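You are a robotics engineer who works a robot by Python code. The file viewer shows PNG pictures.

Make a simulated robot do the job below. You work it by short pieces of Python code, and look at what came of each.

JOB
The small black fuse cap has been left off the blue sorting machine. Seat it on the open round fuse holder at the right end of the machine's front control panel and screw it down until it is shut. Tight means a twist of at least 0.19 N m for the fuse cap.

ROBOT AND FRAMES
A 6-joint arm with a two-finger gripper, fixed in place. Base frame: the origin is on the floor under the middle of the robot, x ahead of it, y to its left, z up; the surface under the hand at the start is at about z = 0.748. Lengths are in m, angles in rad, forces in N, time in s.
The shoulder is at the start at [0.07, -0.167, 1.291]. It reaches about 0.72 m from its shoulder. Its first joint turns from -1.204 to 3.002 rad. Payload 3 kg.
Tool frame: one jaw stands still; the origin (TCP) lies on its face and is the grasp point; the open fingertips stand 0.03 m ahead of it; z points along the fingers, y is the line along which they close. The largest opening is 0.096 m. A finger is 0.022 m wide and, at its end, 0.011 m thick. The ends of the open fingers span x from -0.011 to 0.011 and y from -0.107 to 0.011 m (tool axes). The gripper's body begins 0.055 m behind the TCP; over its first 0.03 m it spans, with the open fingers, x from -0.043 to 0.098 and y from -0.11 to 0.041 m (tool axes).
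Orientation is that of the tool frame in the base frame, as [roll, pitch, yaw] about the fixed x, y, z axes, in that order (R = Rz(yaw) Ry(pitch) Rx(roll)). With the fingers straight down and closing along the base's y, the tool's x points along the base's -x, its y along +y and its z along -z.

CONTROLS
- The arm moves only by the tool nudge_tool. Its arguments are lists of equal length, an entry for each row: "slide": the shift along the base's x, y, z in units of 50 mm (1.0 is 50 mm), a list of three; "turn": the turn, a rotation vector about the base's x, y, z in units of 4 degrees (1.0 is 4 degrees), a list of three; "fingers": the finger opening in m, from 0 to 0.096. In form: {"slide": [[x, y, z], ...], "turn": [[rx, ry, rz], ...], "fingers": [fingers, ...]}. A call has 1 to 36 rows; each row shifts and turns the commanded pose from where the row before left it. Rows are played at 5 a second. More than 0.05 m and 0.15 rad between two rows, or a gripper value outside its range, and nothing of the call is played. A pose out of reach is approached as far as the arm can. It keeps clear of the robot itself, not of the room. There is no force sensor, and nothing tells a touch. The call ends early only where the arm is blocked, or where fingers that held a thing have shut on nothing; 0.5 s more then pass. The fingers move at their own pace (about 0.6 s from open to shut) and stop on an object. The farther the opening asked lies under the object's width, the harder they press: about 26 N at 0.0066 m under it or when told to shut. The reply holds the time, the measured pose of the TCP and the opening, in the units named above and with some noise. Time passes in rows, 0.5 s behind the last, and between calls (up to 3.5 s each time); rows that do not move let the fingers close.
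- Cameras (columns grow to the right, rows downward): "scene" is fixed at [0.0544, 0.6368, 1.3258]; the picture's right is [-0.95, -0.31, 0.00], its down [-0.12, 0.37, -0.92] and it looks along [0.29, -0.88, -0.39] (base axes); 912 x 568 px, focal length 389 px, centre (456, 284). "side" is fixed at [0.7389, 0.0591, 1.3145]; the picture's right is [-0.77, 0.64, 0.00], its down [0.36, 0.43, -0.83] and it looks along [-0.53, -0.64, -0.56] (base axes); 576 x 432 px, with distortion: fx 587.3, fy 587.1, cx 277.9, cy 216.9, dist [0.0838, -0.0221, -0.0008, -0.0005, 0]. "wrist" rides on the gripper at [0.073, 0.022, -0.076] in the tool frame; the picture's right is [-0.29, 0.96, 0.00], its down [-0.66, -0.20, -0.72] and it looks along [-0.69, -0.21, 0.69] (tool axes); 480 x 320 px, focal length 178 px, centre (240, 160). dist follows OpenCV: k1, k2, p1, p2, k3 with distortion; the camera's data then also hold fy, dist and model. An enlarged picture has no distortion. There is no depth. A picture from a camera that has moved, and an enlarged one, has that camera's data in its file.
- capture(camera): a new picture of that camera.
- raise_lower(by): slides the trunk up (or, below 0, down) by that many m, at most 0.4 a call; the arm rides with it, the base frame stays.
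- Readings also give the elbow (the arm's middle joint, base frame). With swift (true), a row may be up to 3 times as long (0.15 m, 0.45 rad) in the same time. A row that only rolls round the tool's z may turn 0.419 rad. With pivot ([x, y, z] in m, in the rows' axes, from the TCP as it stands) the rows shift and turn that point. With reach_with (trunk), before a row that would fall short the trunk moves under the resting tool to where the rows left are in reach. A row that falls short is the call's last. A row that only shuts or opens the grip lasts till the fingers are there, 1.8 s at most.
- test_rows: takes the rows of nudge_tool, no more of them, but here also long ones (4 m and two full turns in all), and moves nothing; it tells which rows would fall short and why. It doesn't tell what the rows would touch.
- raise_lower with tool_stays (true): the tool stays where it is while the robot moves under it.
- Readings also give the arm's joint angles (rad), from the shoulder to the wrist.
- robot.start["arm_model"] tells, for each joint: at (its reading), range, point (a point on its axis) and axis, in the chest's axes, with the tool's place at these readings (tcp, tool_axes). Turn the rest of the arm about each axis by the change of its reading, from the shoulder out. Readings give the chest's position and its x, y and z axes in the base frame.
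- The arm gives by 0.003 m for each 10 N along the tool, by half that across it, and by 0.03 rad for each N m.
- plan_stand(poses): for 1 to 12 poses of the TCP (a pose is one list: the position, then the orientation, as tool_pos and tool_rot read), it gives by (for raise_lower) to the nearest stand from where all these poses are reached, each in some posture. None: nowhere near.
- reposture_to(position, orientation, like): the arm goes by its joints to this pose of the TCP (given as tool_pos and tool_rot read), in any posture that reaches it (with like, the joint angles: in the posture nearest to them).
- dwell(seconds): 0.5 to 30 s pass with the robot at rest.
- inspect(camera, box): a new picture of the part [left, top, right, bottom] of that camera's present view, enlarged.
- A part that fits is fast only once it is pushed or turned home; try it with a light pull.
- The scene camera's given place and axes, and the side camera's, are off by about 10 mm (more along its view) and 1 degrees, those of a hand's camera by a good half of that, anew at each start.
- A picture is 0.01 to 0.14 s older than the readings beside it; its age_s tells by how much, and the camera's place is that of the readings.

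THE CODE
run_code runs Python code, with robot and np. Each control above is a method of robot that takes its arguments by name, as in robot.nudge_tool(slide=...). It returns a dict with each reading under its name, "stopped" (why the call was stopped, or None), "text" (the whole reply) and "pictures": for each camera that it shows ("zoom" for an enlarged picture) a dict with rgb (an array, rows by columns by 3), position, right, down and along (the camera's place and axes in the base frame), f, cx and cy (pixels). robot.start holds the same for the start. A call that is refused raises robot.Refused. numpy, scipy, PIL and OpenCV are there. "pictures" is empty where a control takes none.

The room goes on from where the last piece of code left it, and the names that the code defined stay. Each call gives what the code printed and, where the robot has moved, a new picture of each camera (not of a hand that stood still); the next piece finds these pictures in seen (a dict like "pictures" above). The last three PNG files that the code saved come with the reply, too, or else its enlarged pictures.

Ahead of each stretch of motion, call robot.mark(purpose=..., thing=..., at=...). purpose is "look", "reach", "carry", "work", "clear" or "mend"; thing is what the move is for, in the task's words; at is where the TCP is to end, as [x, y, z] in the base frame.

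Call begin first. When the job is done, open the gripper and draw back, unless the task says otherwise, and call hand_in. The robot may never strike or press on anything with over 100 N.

Request:
begin()

```text
The code runs in /workdir/runs/start0.
time: 0.0
tool_pos: [0.3545, -0.3779, 1.0165]
tool_rot: [3.14, -0.001, -3.141]
gripper_width: 0.0958
joint angles: [-0.241, 1.447, 0.0, 2.082, 1.344, -1.422, 0.511]
elbow: [0.0894, -0.4271, 1.2522]
trunk travel left (down, up): [-0.869, 0.071]
chest position: [0.0008, -0.0035, 1.2909]
chest axes: [[1.0, 0.0002, -0.0002], [-0.0002, 1.0, 0.0027], [0.0002, -0.0027, 1.0]]
at 0 s; pictures: scene, wrist, side
```

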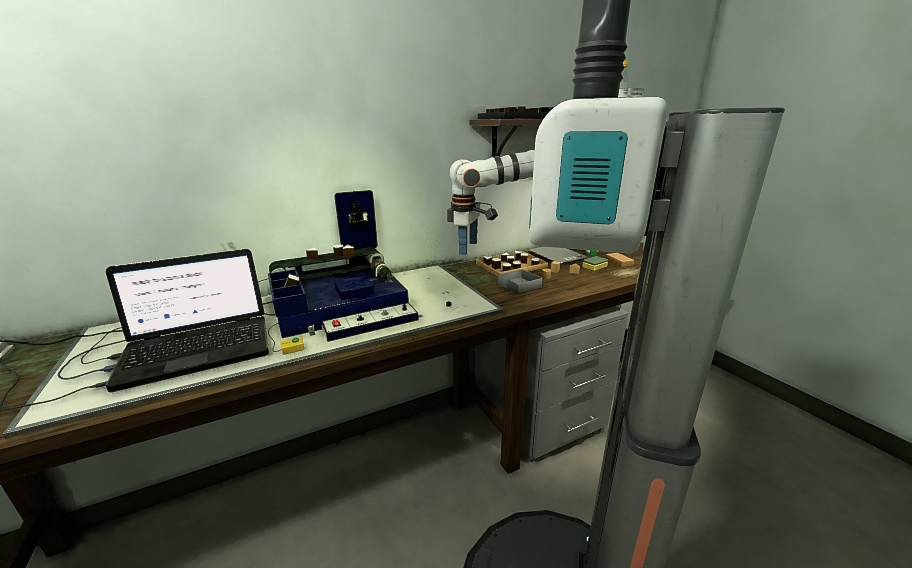

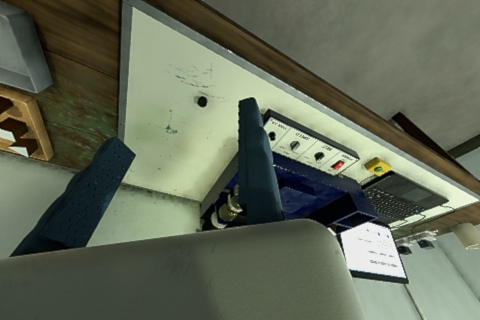

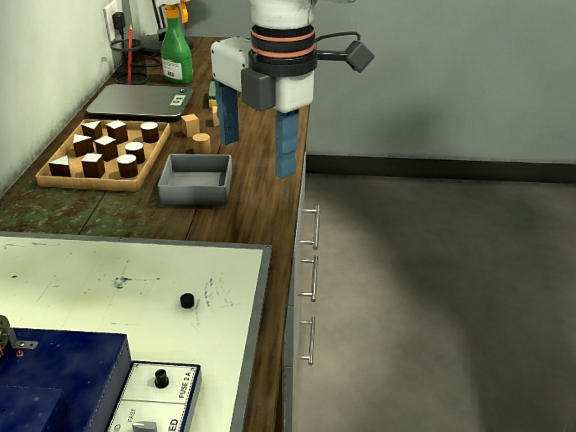

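```python
import numpy as np, cv2, json
from PIL import Image
print(robot.start.keys())
print(robot.start['arm_model'])
for k,p in robot.start['pictures'].items():
    print(k,{a:b for a,b in p.items() if a!='rgb'})
def save(p,name):
    Image.fromarray(np.asarray(p['rgb']).astype(np.uint8)).save(name)
Z={}
r=robot.inspect(camera='side',box=[140,265,236,337]); Z['side_cap']=r['pictures']['zoom']; print(r['text'])
r=robot.inspect(camera='side',box=[115,345,211,417]); Z['side_hold']=r['pictures']['zoom']
r=robot.inspect(camera='scene',box=[375,270,495,345]); Z['scene']=r['pictures']['zoom']
for k in Z:
    save(Z[k],k+'.png'); print(k,Z[k]['rgb'].shape,{a:b for a,b in Z[k].items() if a!='rgb'})
```

```text
dict_keys(['stopped', 'text', 'time', 'tool_pos', 'tool_rot', 'gripper_width', 'joint angles', 'elbow', 'trunk travel left (down, up)', 'chest position', 'chest axes', 'pictures', 'arm_model'])
{'at': [-0.24086, 1.44688, 0.0, 2.08148, 1.34373, -1.42157, 0.51225], 'range': [[-1.15192, 2.96706], [-0.40143, 2.56563], [0.0, 0.0], [0.03491, 2.51327], [-2.86234, 2.86234], [-2.00713, 2.00713], [-3.00197, 3.00197]], 'point': [[0.0698, -0.0992, 0.0003], [0.0698, -0.1635, 0.0004], [0.0674, -0.2416, -0.0088], [0.0888, -0.4241, -0.037], [0.1733, -0.4074, -0.0556], [0.3544, -0.3708, -0.0821], [0.3544, -0.3711, -0.1371]], 'axis': [[0.0, -1.0, 0.0027], [-0.9712, 0.0006, 0.2383], [0.0, 0.0, 0.0], [0.2365, -0.1211, 0.9641], [0.8617, 0.4846, -0.1505], [0.4907, -0.8713, 0.0037], [0.0002, -0.0041, -1.0]], 'slides': [False, False, False, False, False, False, False], 'tcp': [0.3544, -0.3716, -0.2721], 'tool_axes': [[-1.0, -0.0007, -0.0002], [-0.0007, 1.0, -0.0041], [0.0002, -0.0041, -1.0]]}
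scene {'position': array([0.0544, 0.6368, 1.3258]), 'right': array([-0.9499, -0.3127,  0.    ]), 'down': array([-0.1208,  0.3671, -0.9223]), 'along': array([ 0.2884, -0.8761, -0.3864]), 'f': 388.6, 'cx': 456.0, 'cy': 284.0, 'age_s': 0.119}
wrist {'position': array([ 0.2822, -0.3545,  1.0927]), 'right': array([0.292 , 0.9564, 0.0015]), 'down': array([ 0.6602, -0.2026,  0.7232]), 'along': array([ 0.692 , -0.2101, -0.6906]), 'f': 177.6, 'cx': 240.0, 'cy': 160.0, 'age_s': 0.039}
side {'position': array([0.7389, 0.0591, 1.3145]), 'right': array([-0.767 ,  0.6417,  0.    ]), 'down': array([ 0.3575,  0.4273, -0.8304]), 'along': array([-0.5329, -0.6369, -0.5571]), 'f': 587.3, 'cx': 277.9, 'cy': 216.9, 'fy': 587.1, 'dist': array([ 0.0838, -0.0221, -0.0008, -0.0005,  0.    ]), 'model': 'radial', 'age_s': 0.078}
6.04 times; it has an f, cx and cy of its own
side_cap (435, 576, 3) {'position': array([0.7389, 0.0591, 1.3145]), 'right': array([-0.767 ,  0.6417,  0.    ]), 'down': array([ 0.3575,  0.4273, -0.8304]), 'along': array([-0.5329, -0.6369, -0.5571]), 'f': 3546.6, 'cx': 828.1, 'cy': -288.7, 'age_s': 0.078}
side_hold (435, 576, 3) {'position': array([0.7389, 0.0591, 1.3145]), 'right': array([-0.767 ,  0.6417,  0.    ]), 'down': array([ 0.3575,  0.4273, -0.8304]), 'along': array([-0.5329, -0.6369, -0.5571]), 'f': 3558.9, 'cx': 977.1, 'cy': -767.9, 'age_s': 0.078}
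scene (568, 912, 3) {'position': array([0.0544, 0.6368, 1.3258]), 'right': array([-0.9499, -0.3127,  0.    ]), 'down': array([-0.1208,  0.3671, -0.9223]), 'along': array([ 0.2884, -0.8761, -0.3864]), 'f': 2942.7, 'cx': 615.0, 'cy': 106.0, 'age_s': 0.119}
at 0 s; pictures: side_cap.png, side_hold.png, scene.png
```

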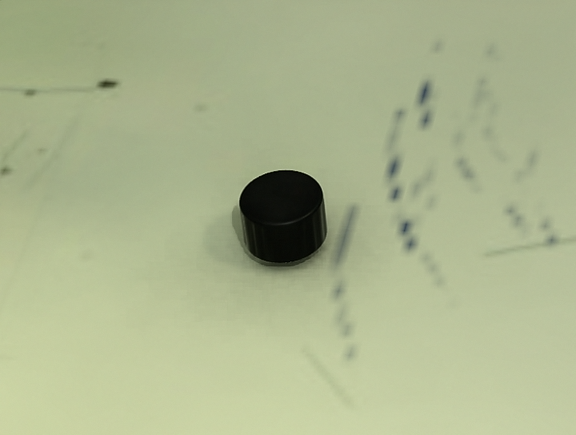

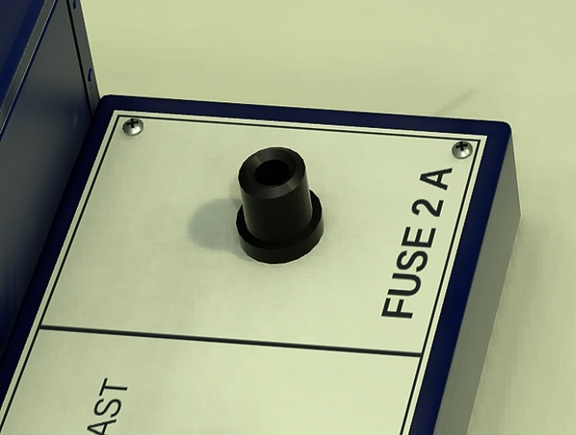

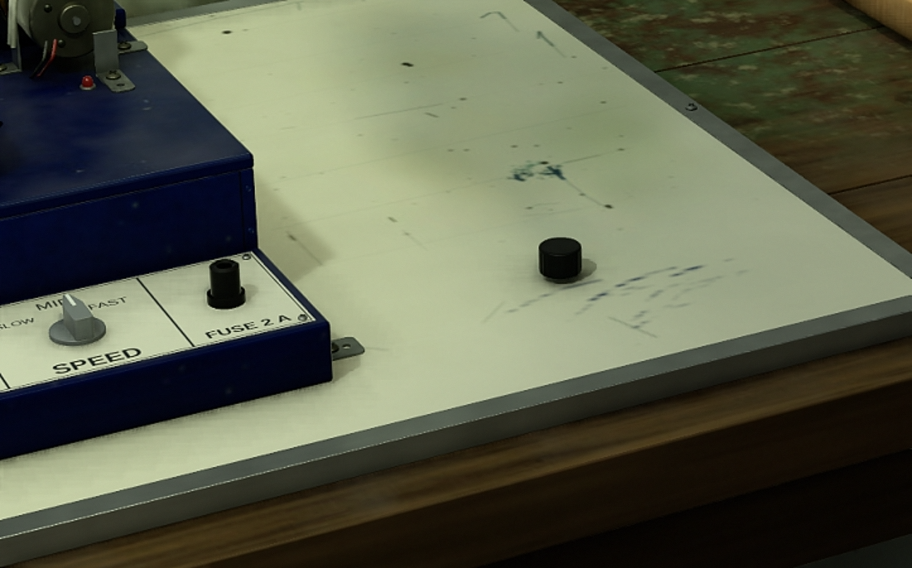

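```python
r=robot.inspect(camera='wrist',box=[162,74,242,128]); Z['w_cap']=r['pictures']['zoom']; print(r['text'])
r=robot.inspect(camera='wrist',box=[250,100,340,160]); Z['w_hold']=r['pictures']['zoom']
r=robot.inspect(camera='side',box=[200,60,360,180]); Z['side_grip']=r['pictures']['zoom']
for k in ['w_cap','w_hold','side_grip']:
    save(Z[k],k+'.png'); print(k,Z[k]['rgb'].shape,{a:b for a,b in Z[k].items() if a!='rgb'})
def ray(p,u,v):
    if 'dist' in p:
        K=np.array([[p['f'],0,p['cx']],[0,p['fy'],p['cy']],[0,0,1]])
        x,y=cv2.undistortPoints(np.array([[[u,v]]],float),K,np.array(p['dist']))[0,0]
    else:
        x=(u-p['cx'])/p['f']; y=(v-p['cy'])/p['f']
    d=np.array(p['along'])+x*np.array(p['right'])+y*np.array(p['down'])
    return np.array(p['position']),d/np.linalg.norm(d)
def onz(p,u,v,z):
    o,d=ray(p,u,v); return o+d*(z-o[2])/d[2]
def tri(rs):
    A=np.zeros((3,3));b=np.zeros(3)
    for o,d in rs:
        M=np.eye(3)-np.outer(d,d);A+=M;b+=M@o
    x=np.linalg.solve(A,b)
    return x,[np.linalg.norm(np.cross(x-o,d)) for o,d in rs]
def proj(p,X):
    X=np.array(X)-p['position']; c=np.array([X@p['right'],X@p['down'],X@p['along']])
    if 'dist' in p:
        K=np.array([[p['f'],0,p['cx']],[0,p['fy'],p['cy']],[0,0,1]])
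        return cv2.projectPoints(c.reshape(1,3),np.zeros(3),np.zeros(3),K,np.array(p['dist']))[0].ravel()
    return np.array([p['cx']+p['f']*c[0]/c[2],p['cy']+p['f']*c[1]/c[2]])
print(tri([ray(Z['side_cap'],281,197),ray(Z['scene'],560,247)]))
print(tri([ray(Z['side_hold'],272,172),ray(Z['scene'],224,266)]))
```

```text
5.93 times; it has an f, cx and cy of its own
w_cap (320, 480, 3) {'position': array([ 0.2822, -0.3545,  1.0927]), 'right': array([0.292 , 0.9564, 0.0015]), 'down': array([ 0.6602, -0.2026,  0.7232]), 'along': array([ 0.692 , -0.2101, -0.6906]), 'f': 1052.7, 'cx': 465.2, 'cy': 509.6, 'age_s': 0.039}
w_hold (320, 480, 3) {'position': array([ 0.2822, -0.3545,  1.0927]), 'right': array([0.292 , 0.9564, 0.0015]), 'down': array([ 0.6602, -0.2026,  0.7232]), 'along': array([ 0.692 , -0.2101, -0.6906]), 'f': 947.4, 'cx': -53.3, 'cy': 320.0, 'age_s': 0.039}
side_grip (435, 576, 3) {'position': array([0.7389, 0.0591, 1.3145]), 'right': array([-0.767 ,  0.6417,  0.    ]), 'down': array([ 0.3575,  0.4273, -0.8304]), 'along': array([-0.5329, -0.6369, -0.5571]), 'f': 2118.2, 'cx': 280.2, 'cy': 565.2, 'age_s': 0.078}
(array([ 0.44568734, -0.48575691,  0.76602356]), [np.float64(0.007019292439065338), np.float64(0.00701929243906529)])
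(array([ 0.552287  , -0.36851053,  0.7944029 ]), [np.float64(0.007519702735924479), np.float64(0.007519702735924135)])
at 0 s; pictures: w_cap.png, w_hold.png, side_grip.png
```

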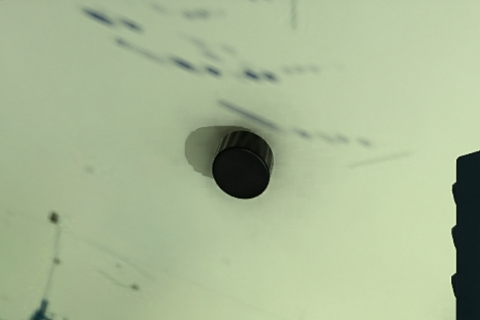

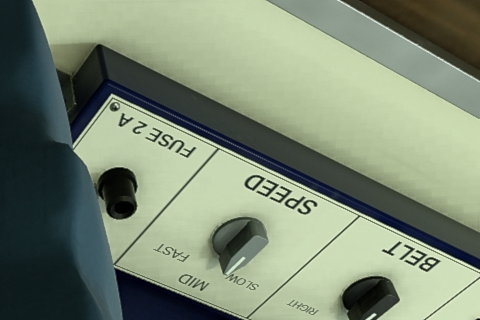

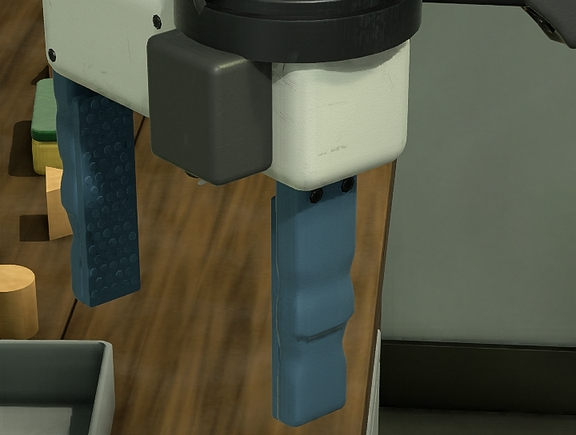

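```python
def zoom(name,cam,box):
    r=robot.inspect(camera=cam,box=box); Z[name]=r['pictures']['zoom']; save(Z[name],name+'.png'); return Z[name]
zoom('sc_mach','scene',[230,185,480,345])
zoom('sc_grip','scene',[410,185,530,260])
zoom('sc_panel','scene',[320,275,440,350])
```

```text
at 0 s; pictures: sc_mach.png, sc_grip.png, sc_panel.png
```

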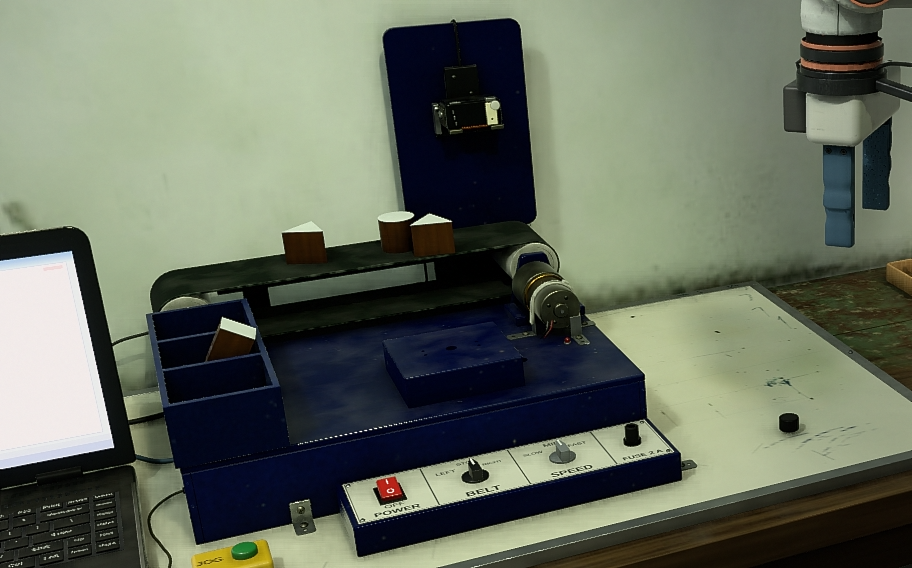

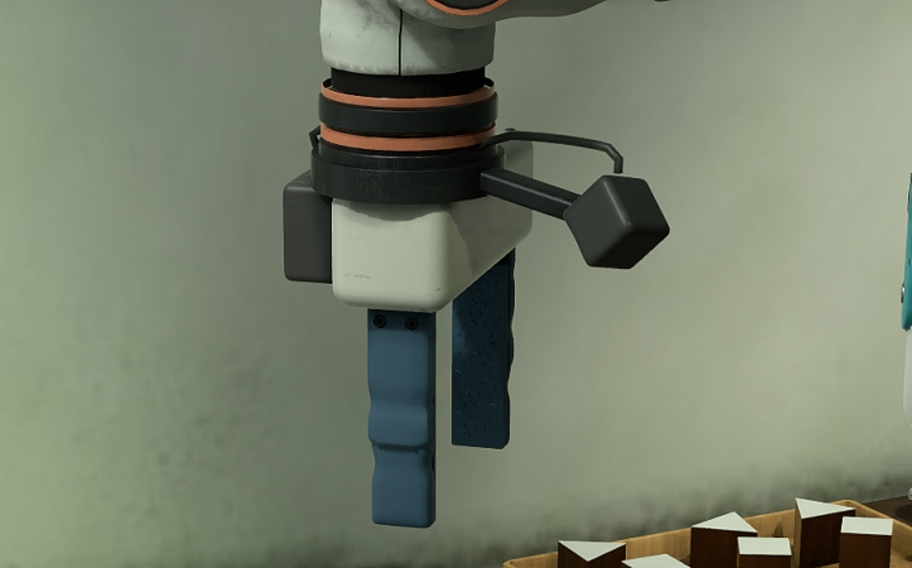

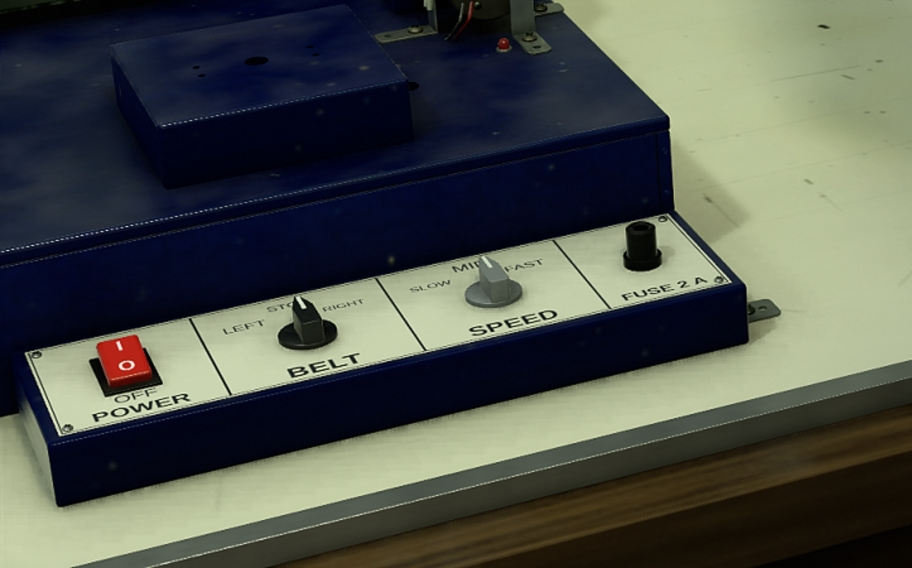

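```python
zoom('sd_mach','side',[0,270,216,432])
zoom('sd_mat','side',[90,210,290,360])
zoom('w_mat','wrist',[100,0,320,147])
```

```text
at 0 s; pictures: sd_mach.png, sd_mat.png, w_mat.png
```

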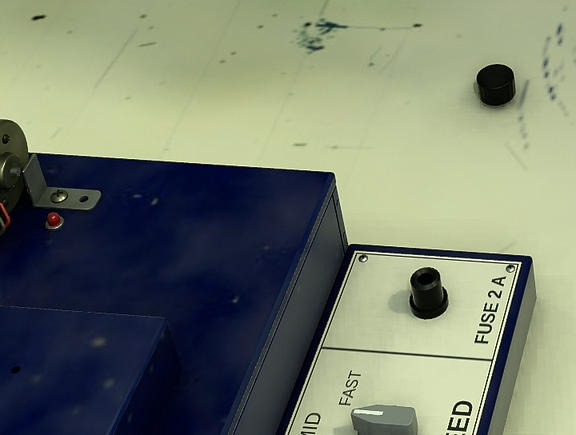

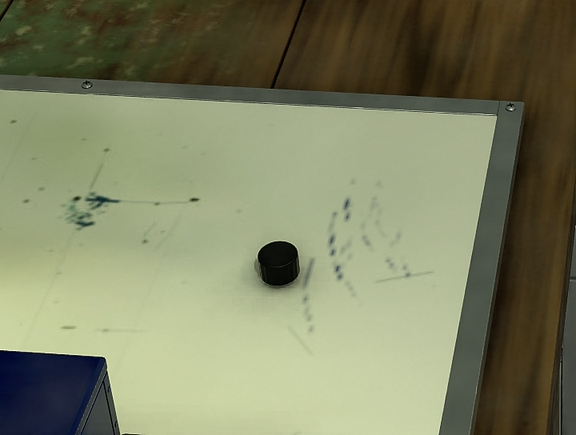

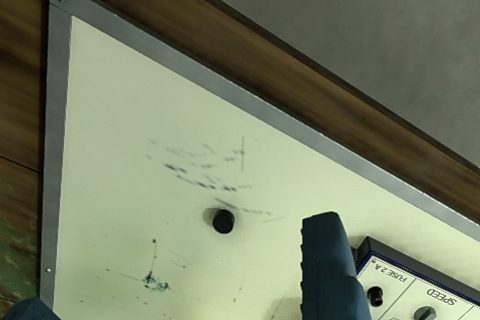

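```python
zoom('w_f1','wrist',[210,85,300,145])
zoom('w_f2','wrist',[70,125,160,185])
zoom('sd_f','side',[210,110,310,185])
from scipy.spatial.transform import Rotation as Rot
def Rm(rpy): return Rot.from_euler('xyz',rpy).as_matrix()
T0=(np.array(robot.start['tool_pos']),Rm(robot.start['tool_rot']))
for nm in ['w_f1','w_f2','sd_f','sc_grip']:
    print(nm)
    for x in (-.011,.011):
        for y in (0.011,0,-.0958,-.1068):
            print('  ',x,y,proj(Z[nm],T0[0]+T0[1]@np.array([x,y,.03])).round(1))
```

```text
w_f1
   -0.011 0.011 [247.6 262.9]
   -0.011 0 [172.7 280.7]
   -0.011 -0.0958 [-384.7  413.5]
   -0.011 -0.1068 [-439.6  426.6]
   0.011 0.011 [207.3 129.1]
   0.011 0 [123.8 151.7]
   0.011 -0.0958 [-486.9  317.5]
   0.011 -0.1068 [-545.9  333.5]
w_f2
   -0.011 0.011 [994.3  49.6]
   -0.011 0 [919.4  67.4]
   -0.011 -0.0958 [362.  200.2]
   -0.011 -0.1068 [307.1 213.3]
   0.011 0.011 [954.  -84.2]
   0.011 0 [870.5 -61.6]
   0.011 -0.0958 [259.8 104.2]
   0.011 -0.1068 [200.8 120.2]
sd_f
   -0.011 0.011 [458.5 393. ]
   -0.011 0 [421.6 371.4]
   -0.011 -0.0958 [130.  200.6]
   -0.011 -0.1068 [ 99.6 182.8]
   0.011 0.011 [543.3 356.8]
   0.011 0 [506.1 335.9]
   0.011 -0.0958 [212.1 170.8]
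   0.011 -0.1068 [181.5 153.6]
sc_grip
   -0.011 0.011 [399.1 500.8]
   -0.011 0 [407.8 492.3]
   -0.011 -0.0958 [477.4 424.1]
   -0.011 -0.1068 [484.8 416.8]
   0.011 0.011 [455.6 506.4]
   0.011 0 [463.9 497.8]
   0.011 -0.0958 [529.9 428.8]
   0.011 -0.1068 [536.9 421.5]
at 0 s; pictures: w_f1.png, w_f2.png, sd_f.png
```

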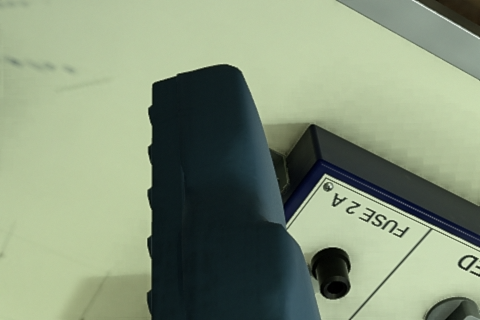

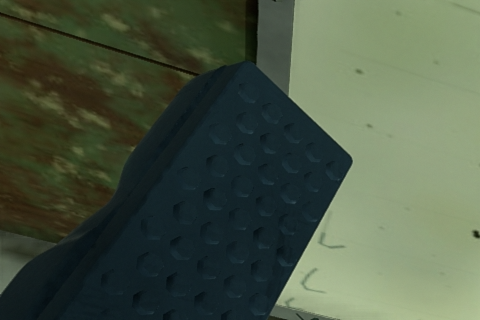

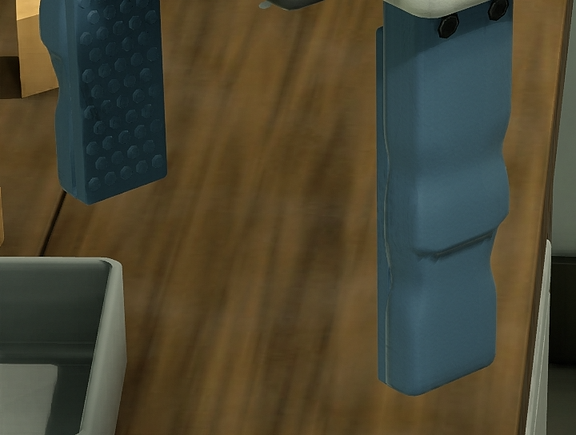

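```python
from scipy.optimize import least_squares
CAM={'side_cap':'side','side_hold':'side','side_grip':'side','sd_mach':'side','sd_mat':'side','sd_f':'side',
     'scene':'scene','sc_mach':'scene','sc_grip':'scene','sc_panel':'scene',
     'w_cap':'wrist','w_hold':'wrist','w_mat':'wrist','w_f1':'wrist','w_f2':'wrist'}
TP={k:T0 for k in CAM}
OBS={
 'cap':[('side_cap',281,197),('scene',560,246),('w_cap',241,173)],
 'hold':[('side_hold',272,171),('scene',224,265),('w_hold',121,207),('w_f1',335,286)],
 'sFR':[('side_hold',462,150),('scene',303,317),('w_hold',115,107),('w_f1',328,187)],
 'sBR':[('side_hold',132,127),('scene',246,257)],
 'spot':[('side_cap',107,84),('scene',609,207),('w_cap',54,217)],
 'corner':[('sd_mat',497,115),('w_mat',72,16)],
 'fscrew':[('sd_mat',87,85),('scene',691,106),('w_mat',49,270)],
 'spot2':[('sd_mach',38,17),('scene',407,64),('w_f2',477,234)],
 'led':[('sd_mach',54,218),('scene',87,81)],
 'divB':[('side_hold',40,327),('scene',138,279)],
 'divF':[('side_hold',421,355),('scene',192,346),('w_hold',219,147)],
 'bodyc':[('sd_mach',333,173),('scene',252,154)],
 'panelc':[('side_hold',511,123),('scene',329,321),('w_hold',108,79)],
 'panelcb':[('side_hold',521,216),('scene',332,379),('w_hold',100,44)],
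}
FOBS=[('w_f1',[.011,0,.03],153,82),('w_f2',[.011,-.0958,.03],248,60),('w_f2',[-.011,-.0958,.03],354,161),
      ('sd_f',[-.011,-.0958,.03],87,205),('sd_f',[.011,-.0958,.03],167,175),('sd_f',[-.011,0,.03],379,381),
      ('sc_grip',[-.011,-.0958,.03],452,445),('sc_grip',[.011,-.0958,.03],504,449),('sc_grip',[.011,0,.03],436,520)]
# nominal wrist mount
pw=robot.start['pictures']['wrist']
WPOS=T0[1].T@(pw['position']-T0[0]); WR=T0[1].T@np.c_[pw['right'],pw['down'],pw['along']]
print(WPOS,WR)
def corr(p,cam,c):
    R=np.c_[p['right'],p['down'],p['along']]
    q=dict(p); q['position']=np.array(p['position'])+R@c[:3]
    R2=R@Rot.from_rotvec(c[3:]).as_matrix()
    q['right'],q['down'],q['along']=R2.T
    return q
CI={'scene':0,'side':1,'wrist':2}
PLANES={'mat':['spot','spot2','corner','panelcb'],'panel':['divB','divF']}
def BA(verbose=True):
    names=list(OBS)
    X0=[tri([ray(Z[n],u,v) for n,u,v in OBS[k]])[0] for k in names]
    def sig(n): return max(1.0,Z[n]['f']/{'scene':388.6,'side':587.3,'wrist':177.6}[CAM[n]]*0.25)
    def res(x,det=False):
        C=x[:18].reshape(3,6); P=dict(zip(names,x[18:].reshape(-1,3))); r=[];d=[]
        for k in names:
            for n,u,v in OBS[k]:
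                e=proj(corr(Z[n],CAM[n],C[CI[CAM[n]]]),P[k])-[u,v]; r+=list(e/sig(n)); d.append((k,n,e.round(1)))
        for n,pt,u,v in FOBS:
            e=proj(corr(Z[n],CAM[n],C[CI[CAM[n]]]),TP[n][0]+TP[n][1]@np.array(pt))-[u,v]; r+=list(e/(sig(n)*2)); d.append((pt,n,e.round(1)))
        for i,s in enumerate([1,1,.6]):
            r+=list(C[i,:3]/(np.array([.008,.008,.014])*s))+list(C[i,3:]/(.014*s))
        for pl,ks in PLANES.items():
            z=np.array([P[k][2] for k in ks]); r+=list((z-z.mean())/.0007)
        return d if det else np.array(r)
    s=least_squares(res,np.r_[np.zeros(18),np.ravel(X0)],x_scale=.01,loss='soft_l1',f_scale=2)
    C=s.x[:18].reshape(3,6); P=dict(zip(names,s.x[18:].reshape(-1,3)))
    cov=np.linalg.inv(s.jac.T@s.jac); sd=np.sqrt(np.diag(cov))
    if verbose:
        print(C.round(4)); print(sd[:18].reshape(3,6).round(4))
        for i,k in enumerate(names): print(k,P[k].round(4),sd[18+3*i:21+3*i].round(4))
        for d in res(s.x,True):
            if np.abs(d[2]).max()>2: print(d)
        print(s.cost)
    return C,P
C,P=BA()
def cz(n): return corr(Z[n],CAM[n],C[CI[CAM[n]]])
```

```text
[ 0.07236228  0.02356406 -0.07609024] [[-2.92565116e-01 -6.59356283e-01 -6.92565616e-01]
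 [ 9.56228419e-01 -2.01838120e-01 -2.11608596e-01]
 [-2.69626325e-04 -7.24182095e-01  6.89571635e-01]]
[[ 0.0051 -0.0049  0.0247  0.0051  0.005   0.0064]
 [ 0.0092 -0.0018  0.0095  0.0005 -0.0009  0.0001]
 [-0.0034  0.0047  0.0082 -0.0115 -0.0035  0.0048]]
[[0.0044 0.0038 0.008  0.0033 0.0038 0.0048]
 [0.0028 0.0027 0.0049 0.0041 0.0041 0.0038]
 [0.0007 0.0006 0.0008 0.0044 0.005  0.0037]]
cap [ 0.4358 -0.4812  0.7775] [0.0012 0.0015 0.0019]
hold [ 0.54   -0.3662  0.8058] [0.0017 0.0014 0.0019]
sFR [ 0.5042 -0.3605  0.7907] [0.0015 0.0013 0.0019]
sBR [ 0.5493 -0.4057  0.7905] [0.0018 0.0018 0.0022]
spot [ 0.4382 -0.5566  0.7634] [0.0013 0.002  0.0021]
corner [ 0.2798 -0.5134  0.7642] [0.0013 0.0018 0.0022]
fscrew [ 0.4345 -0.676   0.7659] [0.0014 0.003  0.0024]
spot2 [ 0.5911 -0.6932  0.7637] [0.0022 0.0032 0.0023]
led [ 0.6494 -0.4631  0.8362] [0.0023 0.0024 0.0022]
divB [ 0.5847 -0.3752  0.7894] [0.002  0.0017 0.0022]
divF [ 0.5356 -0.3253  0.79  ] [0.0017 0.0015 0.002 ]
bodyc [ 0.5502 -0.4182  0.8321] [0.0017 0.0017 0.0019]
panelc [ 0.4927 -0.3609  0.7895] [0.0015 0.0013 0.0019]
panelcb [ 0.493  -0.3607  0.7637] [0.0015 0.0014 0.0021]
([0.011, -0.0958, 0.03], 'w_f2', array([-0.8, -2.1]))
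([-0.011, -0.0958, 0.03], 'w_f2', array([3.6, 1.7]))
([0.011, -0.0958, 0.03], 'sd_f', array([3. , 0.2]))
12.120059114505278
at 0 s; pictures: none, as the robot has not moved
```

```python
AM=robot.start['arm_model']
CH=(np.array(robot.start['chest position']),np.array(robot.start['chest axes']).T)
def fk(q,ch=None):
    ch=ch or CH
    p=np.array(AM['tcp']);R=np.array(AM['tool_axes']).T
    for i in range(6,-1,-1):
        a=np.array(AM['axis'][i]); 
        if not a.any(): continue
        Ri=Rot.from_rotvec(a/np.linalg.norm(a)*(q[i]-AM['at'][i])).as_matrix(); o=np.array(AM['point'][i])
        p=o+Ri@(p-o);R=Ri@R
    return ch[0]+ch[1]@p,ch[1]@R
def Rdown(psi): # psi: ccw turn from the start orientation
    return Rot.from_rotvec([0,0,psi]).as_matrix()@np.diag([-1.,1,-1])
def ik(p,R,q0):
    idx=[0,1,3,4,5,6]
    def f(x):
        q=np.zeros(7);q[idx]=x;pp,RR=fk(q)
        return np.r_[pp-p,0.2*Rot.from_matrix(RR@R.T).as_rotvec()]
    s=least_squares(f,np.array(q0)[idx]);q=np.zeros(7);q[idx]=s.x
    return q,np.linalg.norm(s.fun)
q0=np.array(robot.start['joint angles']); print(fk(q0),T0)
for nm,c,z in [('cap',P['cap'],0.797),('hold',P['hold'],0.825)]:
    q=q0.copy()
    for d in list(range(0,241,30))+list(range(0,-181,-30)):
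        if d==0:q=q0.copy()
        R=Rdown(np.radians(d)); p=np.r_[c[:2],z]+R@[0,0.01,0]
        q,e=ik(p,R,q); print(nm,d,q.round(2),round(e,4))
```

```text
(array([ 0.35507787, -0.37415329,  1.01771861]), array([[-9.99996654e-01, -2.64056654e-03, -5.79844598e-04],
       [-2.63840035e-03,  1.00000789e+00, -1.37212575e-03],
       [ 5.81131528e-04, -1.37048929e-03, -1.00001098e+00]])) (array([ 0.3545, -0.3779,  1.0165]), array([[-9.99999324e-01, -5.91060151e-04, -1.00094228e-03],
       [-5.92653259e-04,  9.99998557e-01,  1.59205998e-03],
       [ 9.99999833e-04,  1.59265212e-03, -9.99998232e-01]]))
cap 0 [ 0.73  0.47  0.    0.29  0.37 -1.04 -0.5 ] 0.0251
cap 30 [ 0.73  0.48  0.    0.3   0.38 -1.04 -1.03] 0.023
cap 60 [ 0.72  0.48  0.    0.3   0.39 -1.05 -1.56] 0.0227
cap 90 [ 0.72  0.49  0.    0.3   0.4  -1.04 -2.09] 0.0242
cap 120 [ 0.72  0.5   0.    0.3   0.4  -1.04 -2.62] 0.027
cap 150 [ 0.72  0.5   0.    0.3   0.4  -1.03 -3.15] 0.0305
cap 180 [ 0.72  0.5   0.    0.3   0.39 -1.02 -3.67] 0.0336
cap 210 [ 0.73  0.49  0.    0.3   0.39 -1.02 -4.18] 0.0356
cap 240 [ 0.73  0.48  0.    0.3   0.38 -1.02 -4.7 ] 0.0359
cap 0 [ 0.73  0.47  0.    0.29  0.37 -1.04 -0.5 ] 0.0251
cap -30 [ 0.74  0.47  0.    0.29  0.37 -1.03  0.03] 0.0282
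cap -60 [ 0.74  0.47  0.    0.29  0.37 -1.03  0.55] 0.0317
cap -90 [ 0.74  0.48  0.    0.29  0.37 -1.02  1.07] 0.0345
cap -120 [ 0.73  0.48  0.    0.3   0.38 -1.02  1.59] 0.0359
cap -150 [ 0.73  0.49  0.    0.3   0.39 -1.02  2.1 ] 0.0356
cap -180 [ 0.72  0.5   0.    0.3   0.39 -1.02  2.62] 0.0336
hold 0 [ 0.91  0.23  0.    0.24  0.14 -1.06 -0.24] 0.0356
hold 30 [ 0.9   0.23  0.    0.24  0.15 -1.07 -0.77] 0.0327
hold 60 [ 0.9   0.24  0.    0.25  0.15 -1.07 -1.3 ] 0.0313
hold 90 [ 0.9   0.25  0.    0.25  0.16 -1.07 -1.83] 0.0318
hold 120 [ 0.9   0.26  0.    0.25  0.16 -1.06 -2.36] 0.034
hold 150 [ 0.9   0.26  0.    0.25  0.16 -1.06 -2.89] 0.0373
hold 180 [ 0.9   0.26  0.    0.25  0.16 -1.05 -3.41] 0.0408
hold 210 [ 0.91  0.26  0.    0.25  0.16 -1.04 -3.93] 0.0436
hold 240 [ 0.91  0.25  0.    0.25  0.15 -1.04 -4.44] 0.045
hold 0 [ 0.91  0.23  0.    0.24  0.14 -1.06 -0.24] 0.0356
hold -30 [ 0.91  0.23  0.    0.24  0.14 -1.05  0.29] 0.0391
hold -60 [ 0.91  0.23  0.    0.24  0.14 -1.04  0.81] 0.0424
hold -90 [ 0.91  0.24  0.    0.24  0.14 -1.04  1.32] 0.0445
hold -120 [ 0.91  0.25  0.    0.25  0.15 -1.04  1.84] 0.045
hold -150 [ 0.91  0.26  0.    0.25  0.16 -1.04  2.35] 0.0436
hold -180 [ 0.9   0.26  0.    0.25  0.16 -1.05  2.87] 0.0408
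at 0 s; pictures: none, as the robot has not moved
```

```python
CH0=(CH[0].copy(),CH[1].copy())
def rpy(R): return Rot.from_matrix(R).as_euler('xyz')
poses=[]
for c,z,ds in [(P['cap'],0.797,[90,150]),(P['hold'],0.82,[150,60,-30,-120])]:
    for d in ds:
        R=Rdown(np.radians(d)); p=np.r_[c[:2],z]+R@[0,0.01,0]; poses.append(list(p)+list(rpy(R)))
print(robot.plan_stand(poses=poses)['text'])
for by in (-0.1,-0.14,-0.18,-0.25):
    CH=(CH0[0]+[0,0,by],CH0[1])
    for nm,c,z in [('cap',P['cap'],0.797),('hold',P['hold'],0.825)]:
        for d in (0,90,150):
            R=Rdown(np.radians(d)); p=np.r_[c[:2],z]+R@[0,0.01,0]
            qq=q0.copy();qq[6]-=np.radians(d)
            q,e=ik(p,R,qq); print(by,nm,d,q.round(2),round(e,4))
CH=CH0
```

```text
by: None
-0.1 cap 0 [ 0.62  0.57  0.    0.79  0.46 -1.51 -0.39] 0.0
-0.1 cap 90 [ 0.59  0.6   0.    0.82  0.49 -1.51 -1.97] 0.0
-0.1 cap 150 [ 0.7   0.59  0.    0.65  0.45 -1.46 -3.08] 0.0
-0.1 hold 0 [ 1.1   0.26  0.    0.24  0.12 -1.34 -0.25] 0.0038
-0.1 hold 90 [ 1.07  0.28  0.    0.27  0.14 -1.37 -1.85] 0.0
-0.1 hold 150 [ 1.09  0.29  0.    0.25  0.14 -1.34 -2.91] 0.0056
-0.14 cap 0 [ 0.57  0.63  0.    1.    0.52 -1.66 -0.32] 0.0
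-0.14 cap 90 [ 0.54  0.66  0.    1.02  0.56 -1.66 -1.9 ] 0.0
-0.14 cap 150 [ 0.62  0.65  0.    0.9   0.52 -1.63 -3.  ] 0.0
-0.14 hold 0 [ 1.    0.27  0.    0.56  0.14 -1.58 -0.23] 0.0
-0.14 hold 90 [ 0.94  0.3   0.    0.68  0.18 -1.64 -1.8 ] 0.0
-0.14 hold 150 [ 1.03  0.31  0.    0.5   0.16 -1.55 -2.89] 0.0
-0.18 cap 0 [ 0.57  0.68  0.    1.13  0.57 -1.79 -0.28] 0.0
-0.18 cap 90 [ 0.54  0.72  0.    1.15  0.62 -1.78 -1.85] 0.0
-0.18 cap 150 [ 0.61  0.7   0.    1.05  0.57 -1.75 -2.95] 0.0
-0.18 hold 0 [ 0.99  0.29  0.    0.74  0.16 -1.75 -0.21] 0.0
-0.18 hold 90 [ 0.94  0.32  0.    0.82  0.19 -1.78 -1.79] 0.0
-0.18 hold 150 [ 1.01  0.32  0.    0.7   0.17 -1.73 -2.87] 0.0
-0.25 cap 0 [ 0.65  0.74  0.    1.26  0.63 -1.98 -0.23] 0.0
-0.25 cap 90 [ 0.61  0.79  0.    1.28  0.69 -1.97 -1.79] 0.0
-0.25 cap 150 [ 0.68  0.77  0.    1.19  0.62 -1.95 -2.9 ] 0.0
-0.25 hold 0 [ 1.08  0.3   0.    0.85  0.15 -1.94 -0.21] 0.0
-0.25 hold 90 [ 1.03  0.33  0.    0.92  0.18 -1.97 -1.78] 0.0
-0.25 hold 150 [ 1.09  0.34  0.    0.82  0.17 -1.93 -2.86] 0.0
at 0 s; pictures: scene, wrist, side
```

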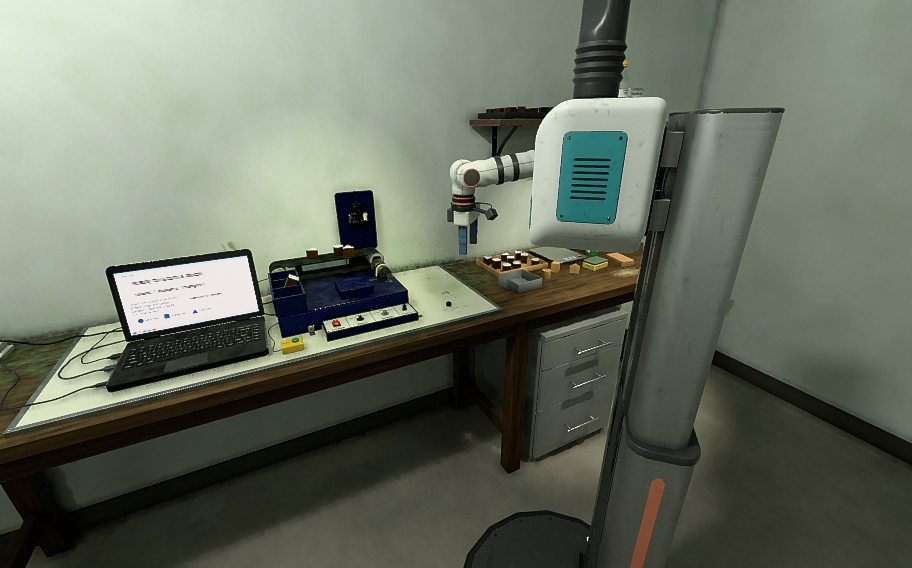

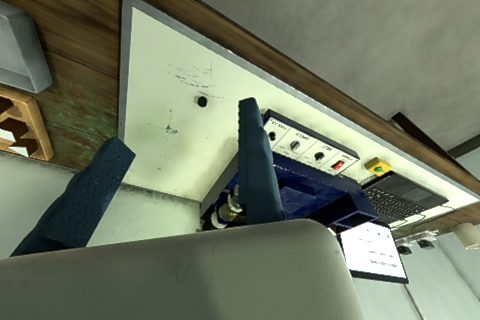

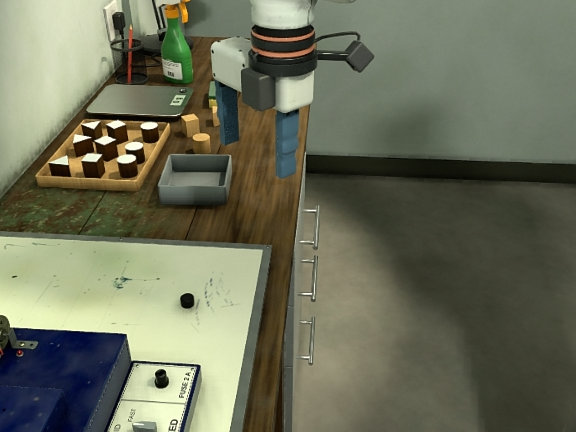

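```python
def pose(c,z,d):
    R=Rdown(np.radians(d)); p=np.r_[c[:2],z]+R@[0,0.01,0]; return [float(v) for v in list(p)+list(rpy(R))]
for nm,c,z in [('cap',P['cap'],0.797),('hold',P['hold'],0.82)]:
    for d in range(180,-181,-30):
        print(nm,d,robot.plan_stand(poses=[pose(c,z,d)])['text'])
```

```text
cap 180 by: -0.3
cap 150 by: -0.3
cap 120 by: -0.3
cap 90 by: -0.3
cap 60 by: -0.3
cap 30 by: -0.3
cap 0 by: -0.3
cap -30 by: -0.3
cap -60 by: -0.3
cap -90 by: -0.3
cap -120 by: -0.3
cap -150 by: -0.3
cap -180 by: -0.3
hold 180 by: None
hold 150 by: -0.3
hold 120 by: -0.2
hold 90 by: -0.2
hold 60 by: -0.2
hold 30 by: -0.2
hold 0 by: None
hold -30 by: None
hold -60 by: None
hold -90 by: None
hold -120 by: None
hold -150 by: None
hold -180 by: None
at 0 s; pictures: scene, wrist, side
```

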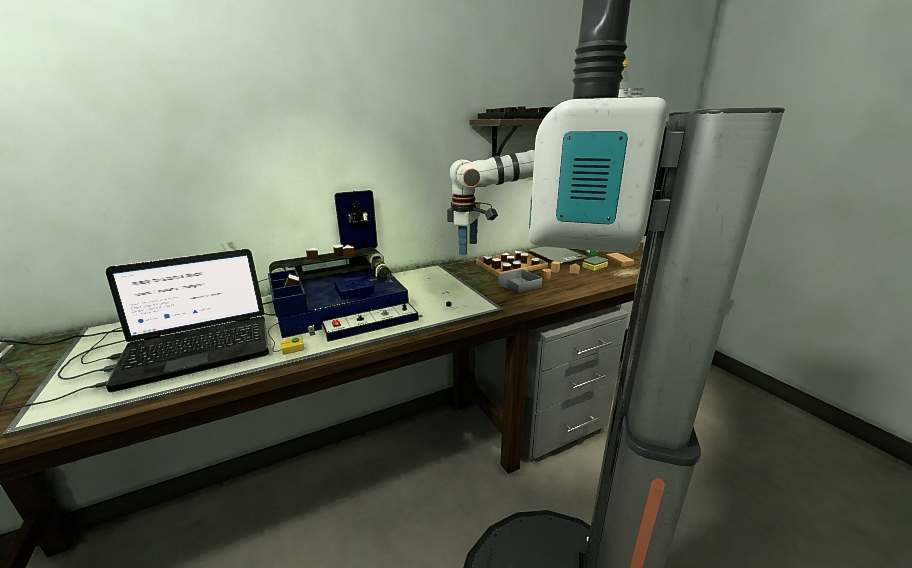

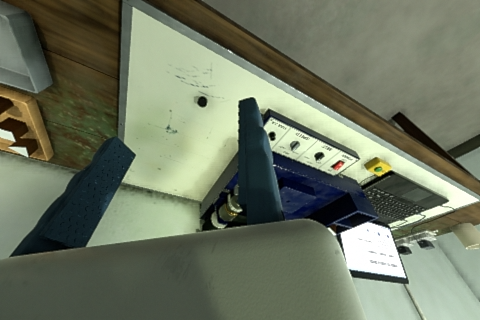

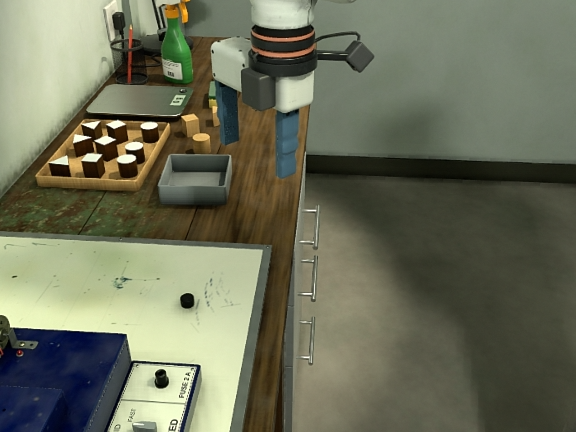

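```python
def tpos(c,z,d): 
    R=Rdown(np.radians(d)); return np.r_[c[:2],z]+R@[0,0.01,0]
def test(wps,p0,d0):
    sl=[];tu=[];p=np.array(p0);d=d0
    for pp,dd in wps:
        sl.append([float(v) for v in (pp-p)/.05]);tu.append([0,0,float((dd-d)/4)]);p=pp;d=dd
    return robot.test_rows(slide=sl,turn=tu,fingers=[0.02]*len(sl))['text']
for by in (0.15,0.18,0.21):
    w=[(tpos(P['cap'],0.85+by,90),90),(tpos(P['cap'],0.795+by,90),90),(tpos(P['cap'],0.87+by,110),110),(tpos(P['hold'],0.87+by,150),150)]
    w+=[(tpos(P['hold'],0.822+by,d),d) for d in range(150,-181,-15)]
    print(by,test(w,T0[0],0))
    CH=(CH0[0]+[0,0,-by],CH0[1]);q=q0.copy();q[6]=-2.8
    for d in range(150,-181,-30):
        q,e=ik(tpos(P['hold'],0.822,d),Rdown(np.radians(d)),q);print('  ',d,q.round(2),round(e,4))
CH=CH0
```

```text
0.15 would fall short: row 20, 21, 22, 23, 24, 25 (row 20: the arm is stretched; short by 0.004 m and 0.14 rad; another posture of the arm reaches the last pose; with reach_with the robot looks for a place from which the rows are in reach)
   150 [ 1.02  0.31  0.    0.55  0.16 -1.59 -2.88] 0.0
   120 [ 0.96  0.31  0.    0.66  0.18 -1.64 -2.34] 0.0
   90 [ 0.93  0.31  0.    0.71  0.18 -1.67 -1.8 ] 0.0
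   60 [ 0.93  0.3   0.    0.72  0.18 -1.67 -1.27] 0.0
   30 [ 0.95  0.28  0.    0.69  0.16 -1.66 -0.74] 0.0
   0 [ 1.    0.27  0.    0.6   0.15 -1.62 -0.23] 0.0
   -30 [ 1.07  0.27  0.    0.47  0.13 -1.55  0.28] 0.0
   -60 [ 1.19  0.27  0.    0.24  0.1  -1.44  0.78] 0.0009
   -90 [ 1.19  0.28  0.    0.24  0.1  -1.43  1.3 ] 0.0031
   -120 [ 1.19  0.29  0.    0.24  0.11 -1.43  1.81] 0.0036
   -150 [ 1.19  0.3   0.    0.24  0.11 -1.44  2.33] 0.0022
   -180 [ 1.12  0.3   0.    0.36  0.13 -1.5   2.86] 0.0
0.18 every row is in reach
   150 [ 1.01  0.32  0.    0.69  0.17 -1.72 -2.87] 0.0
   120 [ 0.96  0.32  0.    0.77  0.18 -1.75 -2.33] 0.0
   90 [ 0.94  0.32  0.    0.81  0.19 -1.77 -1.79] 0.0
   60 [ 0.94  0.31  0.    0.82  0.18 -1.78 -1.26] 0.0
   30 [ 0.96  0.29  0.    0.79  0.17 -1.76 -0.73] 0.0
   0 [ 0.99  0.28  0.    0.73  0.16 -1.73 -0.21] 0.0
   -30 [ 1.04  0.28  0.    0.63  0.14 -1.69  0.3 ] 0.0
   -60 [ 1.1   0.28  0.    0.52  0.13 -1.64  0.81] 0.0
   -90 [ 1.16  0.29  0.    0.42  0.11 -1.59  1.31] 0.0
   -120 [ 1.17  0.29  0.    0.39  0.11 -1.57  1.82] 0.0
   -150 [ 1.13  0.31  0.    0.47  0.13 -1.61  2.35] 0.0
   -180 [ 1.06  0.32  0.    0.58  0.15 -1.67  2.88] 0.0
0.21 would fall short: row 4, 5, 6, 7, 8, 9, 10, 11, 12, 13, 14, 15, 16, 17, 18, 19, 20, 21, 22, 23, 24, 25, 26, 27 (row 4: joint 2 at its end (1 is at the shoulder); short by 0.093 m and 0.401 rad; another posture of the arm reaches the last pose; with reach_with the robot looks for a place from which the rows are in reach)
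   150 [ 1.03  0.33  0.    0.77  0.17 -1.81 -2.86] 0.0
   120 [ 0.99  0.33  0.    0.84  0.19 -1.85 -2.32] 0.0
   90 [ 0.97  0.32  0.    0.88  0.19 -1.86 -1.78] 0.0
   60 [ 0.96  0.31  0.    0.89  0.18 -1.87 -1.25] 0.0
   30 [ 0.98  0.3   0.    0.86  0.17 -1.86 -0.73] 0.0
   0 [ 1.01  0.29  0.    0.8   0.16 -1.83 -0.21] 0.0
   -30 [ 1.06  0.29  0.    0.72  0.14 -1.79  0.3 ] 0.0
   -60 [ 1.1   0.29  0.    0.63  0.13 -1.75  0.81] 0.0
   -90 [ 1.14  0.29  0.    0.57  0.12 -1.72  1.32] 0.0
   -120 [ 1.14  0.3   0.    0.55  0.12 -1.71  1.83] 0.0
   -150 [ 1.12  0.31  0.    0.6   0.14 -1.73  2.36] 0.0
   -180 [ 1.07  0.32  0.    0.68  0.16 -1.77  2.89] 0.0
at 0 s; pictures: scene, wrist, side
```

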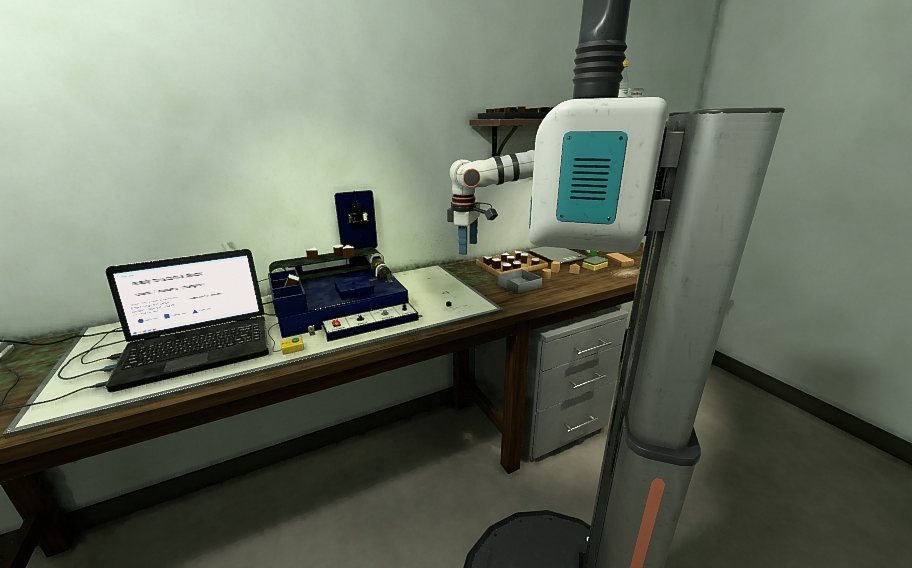

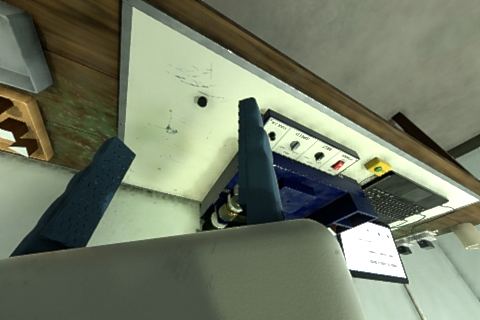

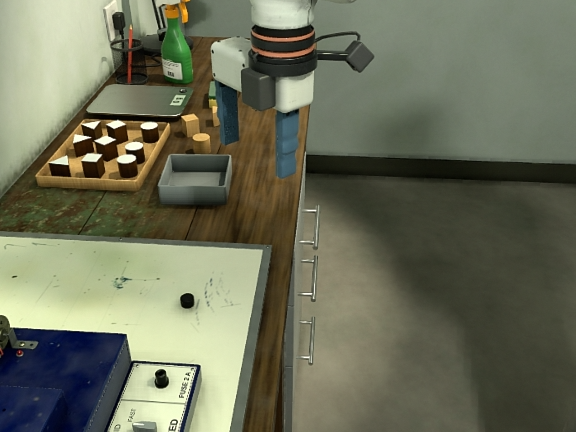

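```python
robot.mark(purpose='reach',thing='fuse cap',at=[0.3545,-0.3779,0.8365])
r=robot.raise_lower(by=-0.18); print(r['text'])
LAST=r
def state(n=1):
    rs=[robot.capture(camera='wrist') for _ in range(n)]
    return rs
rs=state(1); print(rs[0].keys(), rs[0]['text'])
```

```text
time: 2.5
tool_pos: [0.3551, -0.3777, 0.8371]
tool_rot: [3.14, -0.001, -3.141]
gripper_width: 0.0958
joint angles: [-0.243, 1.452, 0.0, 2.08, 1.349, -1.419, 0.511]
elbow: [0.089, -0.4298, 1.0746]
trunk travel left (down, up): [-0.689, 0.251]
chest position: [0.0, -0.003, 1.1118]
chest axes: [[1.0, 0.0, -0.0001], [0.0, 1.0, 0.0025], [0.0001, -0.0025, 1.0]]
dict_keys(['stopped', 'text', 'taken', 'pictures']) taken
at 3 s; pictures: scene, wrist, side
```

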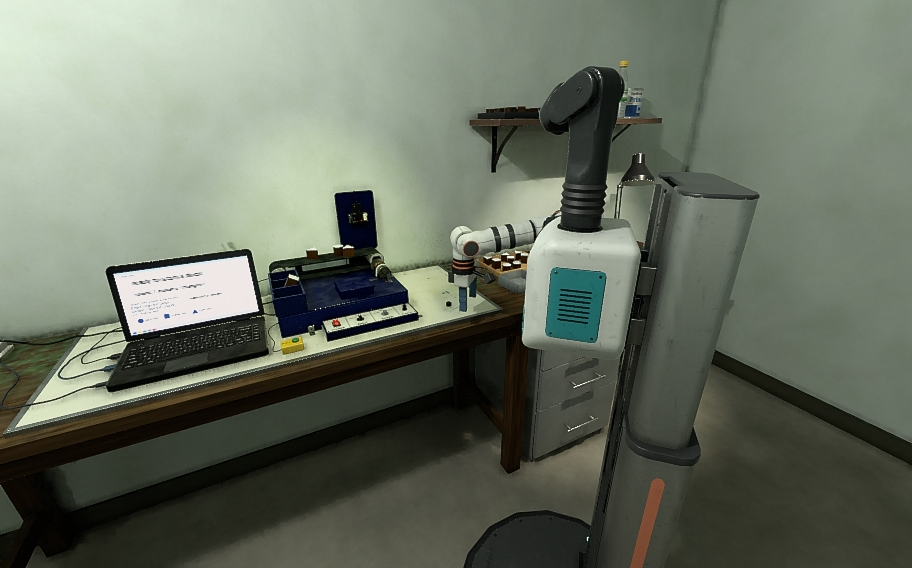

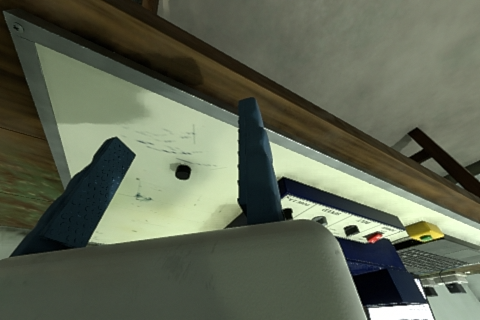

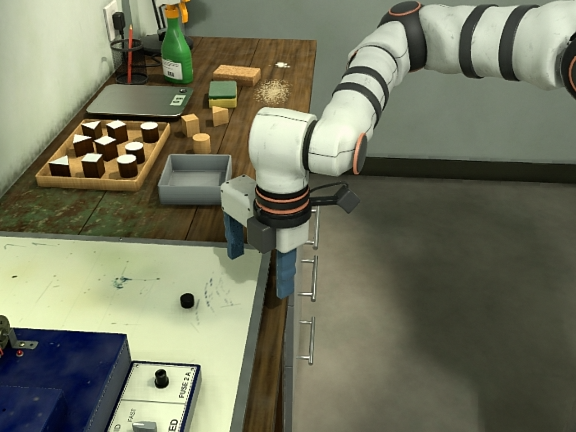

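```python
def toolpose(r): return (np.array(r['tool_pos']),Rm(r['tool_rot']))
def zz(name,cam,box):
    zoom(name,cam,box); CAM[name]=cam; TP[name]=toolpose(LAST); return Z[name]
def zat(name,cam,X,w):
    p=corr(seen[cam],cam,C[CI[cam]]); u,v=proj(p,X); H,W=p['rgb'].shape[:2]; h=w*H/W
    l=int(np.clip(u-w/2,0,W-w)); t=int(np.clip(v-h/2,0,H-h))
    return zz(name,cam,[l,t,int(l+w),int(t+h)])
def pred(n,ks=None):
    H,W=Z[n]['rgb'].shape[:2]
    for k in (ks or P):
        uv=proj(cz(n),P[k])
        if 0<uv[0]<W and 0<uv[1]<H: print(n,k,uv.round(1))
zz('w1_cap','wrist',[125,145,215,205]); pred('w1_cap')
zz('w1_hold','wrist',[260,170,350,230]); pred('w1_hold')
zz('w1_c','wrist',[0,10,90,70]); pred('w1_c')
print({a:b for a,b in Z['w1_c'].items() if a!='rgb'})
```

```text
w1_cap cap [304.8 178.1]
w1_cap spot [ 65.  193.4]
w1_hold hold [161.9 282.1]
w1_hold sFR [158.3 158.9]
w1_hold sBR [ 14.9 261.2]
w1_hold divB [136.4 292.9]
w1_hold divF [308.1 195.1]
w1_hold panelc [150.2 131. ]
w1_hold panelcb [132.1  44.2]
w1_c corner [160.  181.9]
{'position': array([ 0.2824, -0.3553,  0.9128]), 'right': array([0.2944, 0.9557, 0.0018]), 'down': array([ 0.6607, -0.205 ,  0.7221]), 'along': array([ 0.6904, -0.2114, -0.6918]), 'f': 947.4, 'cx': 1280.0, 'cy': 800.0, 'age_s': 0.032}
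at 3 s; pictures: w1_cap.png, w1_hold.png, w1_c.png
```

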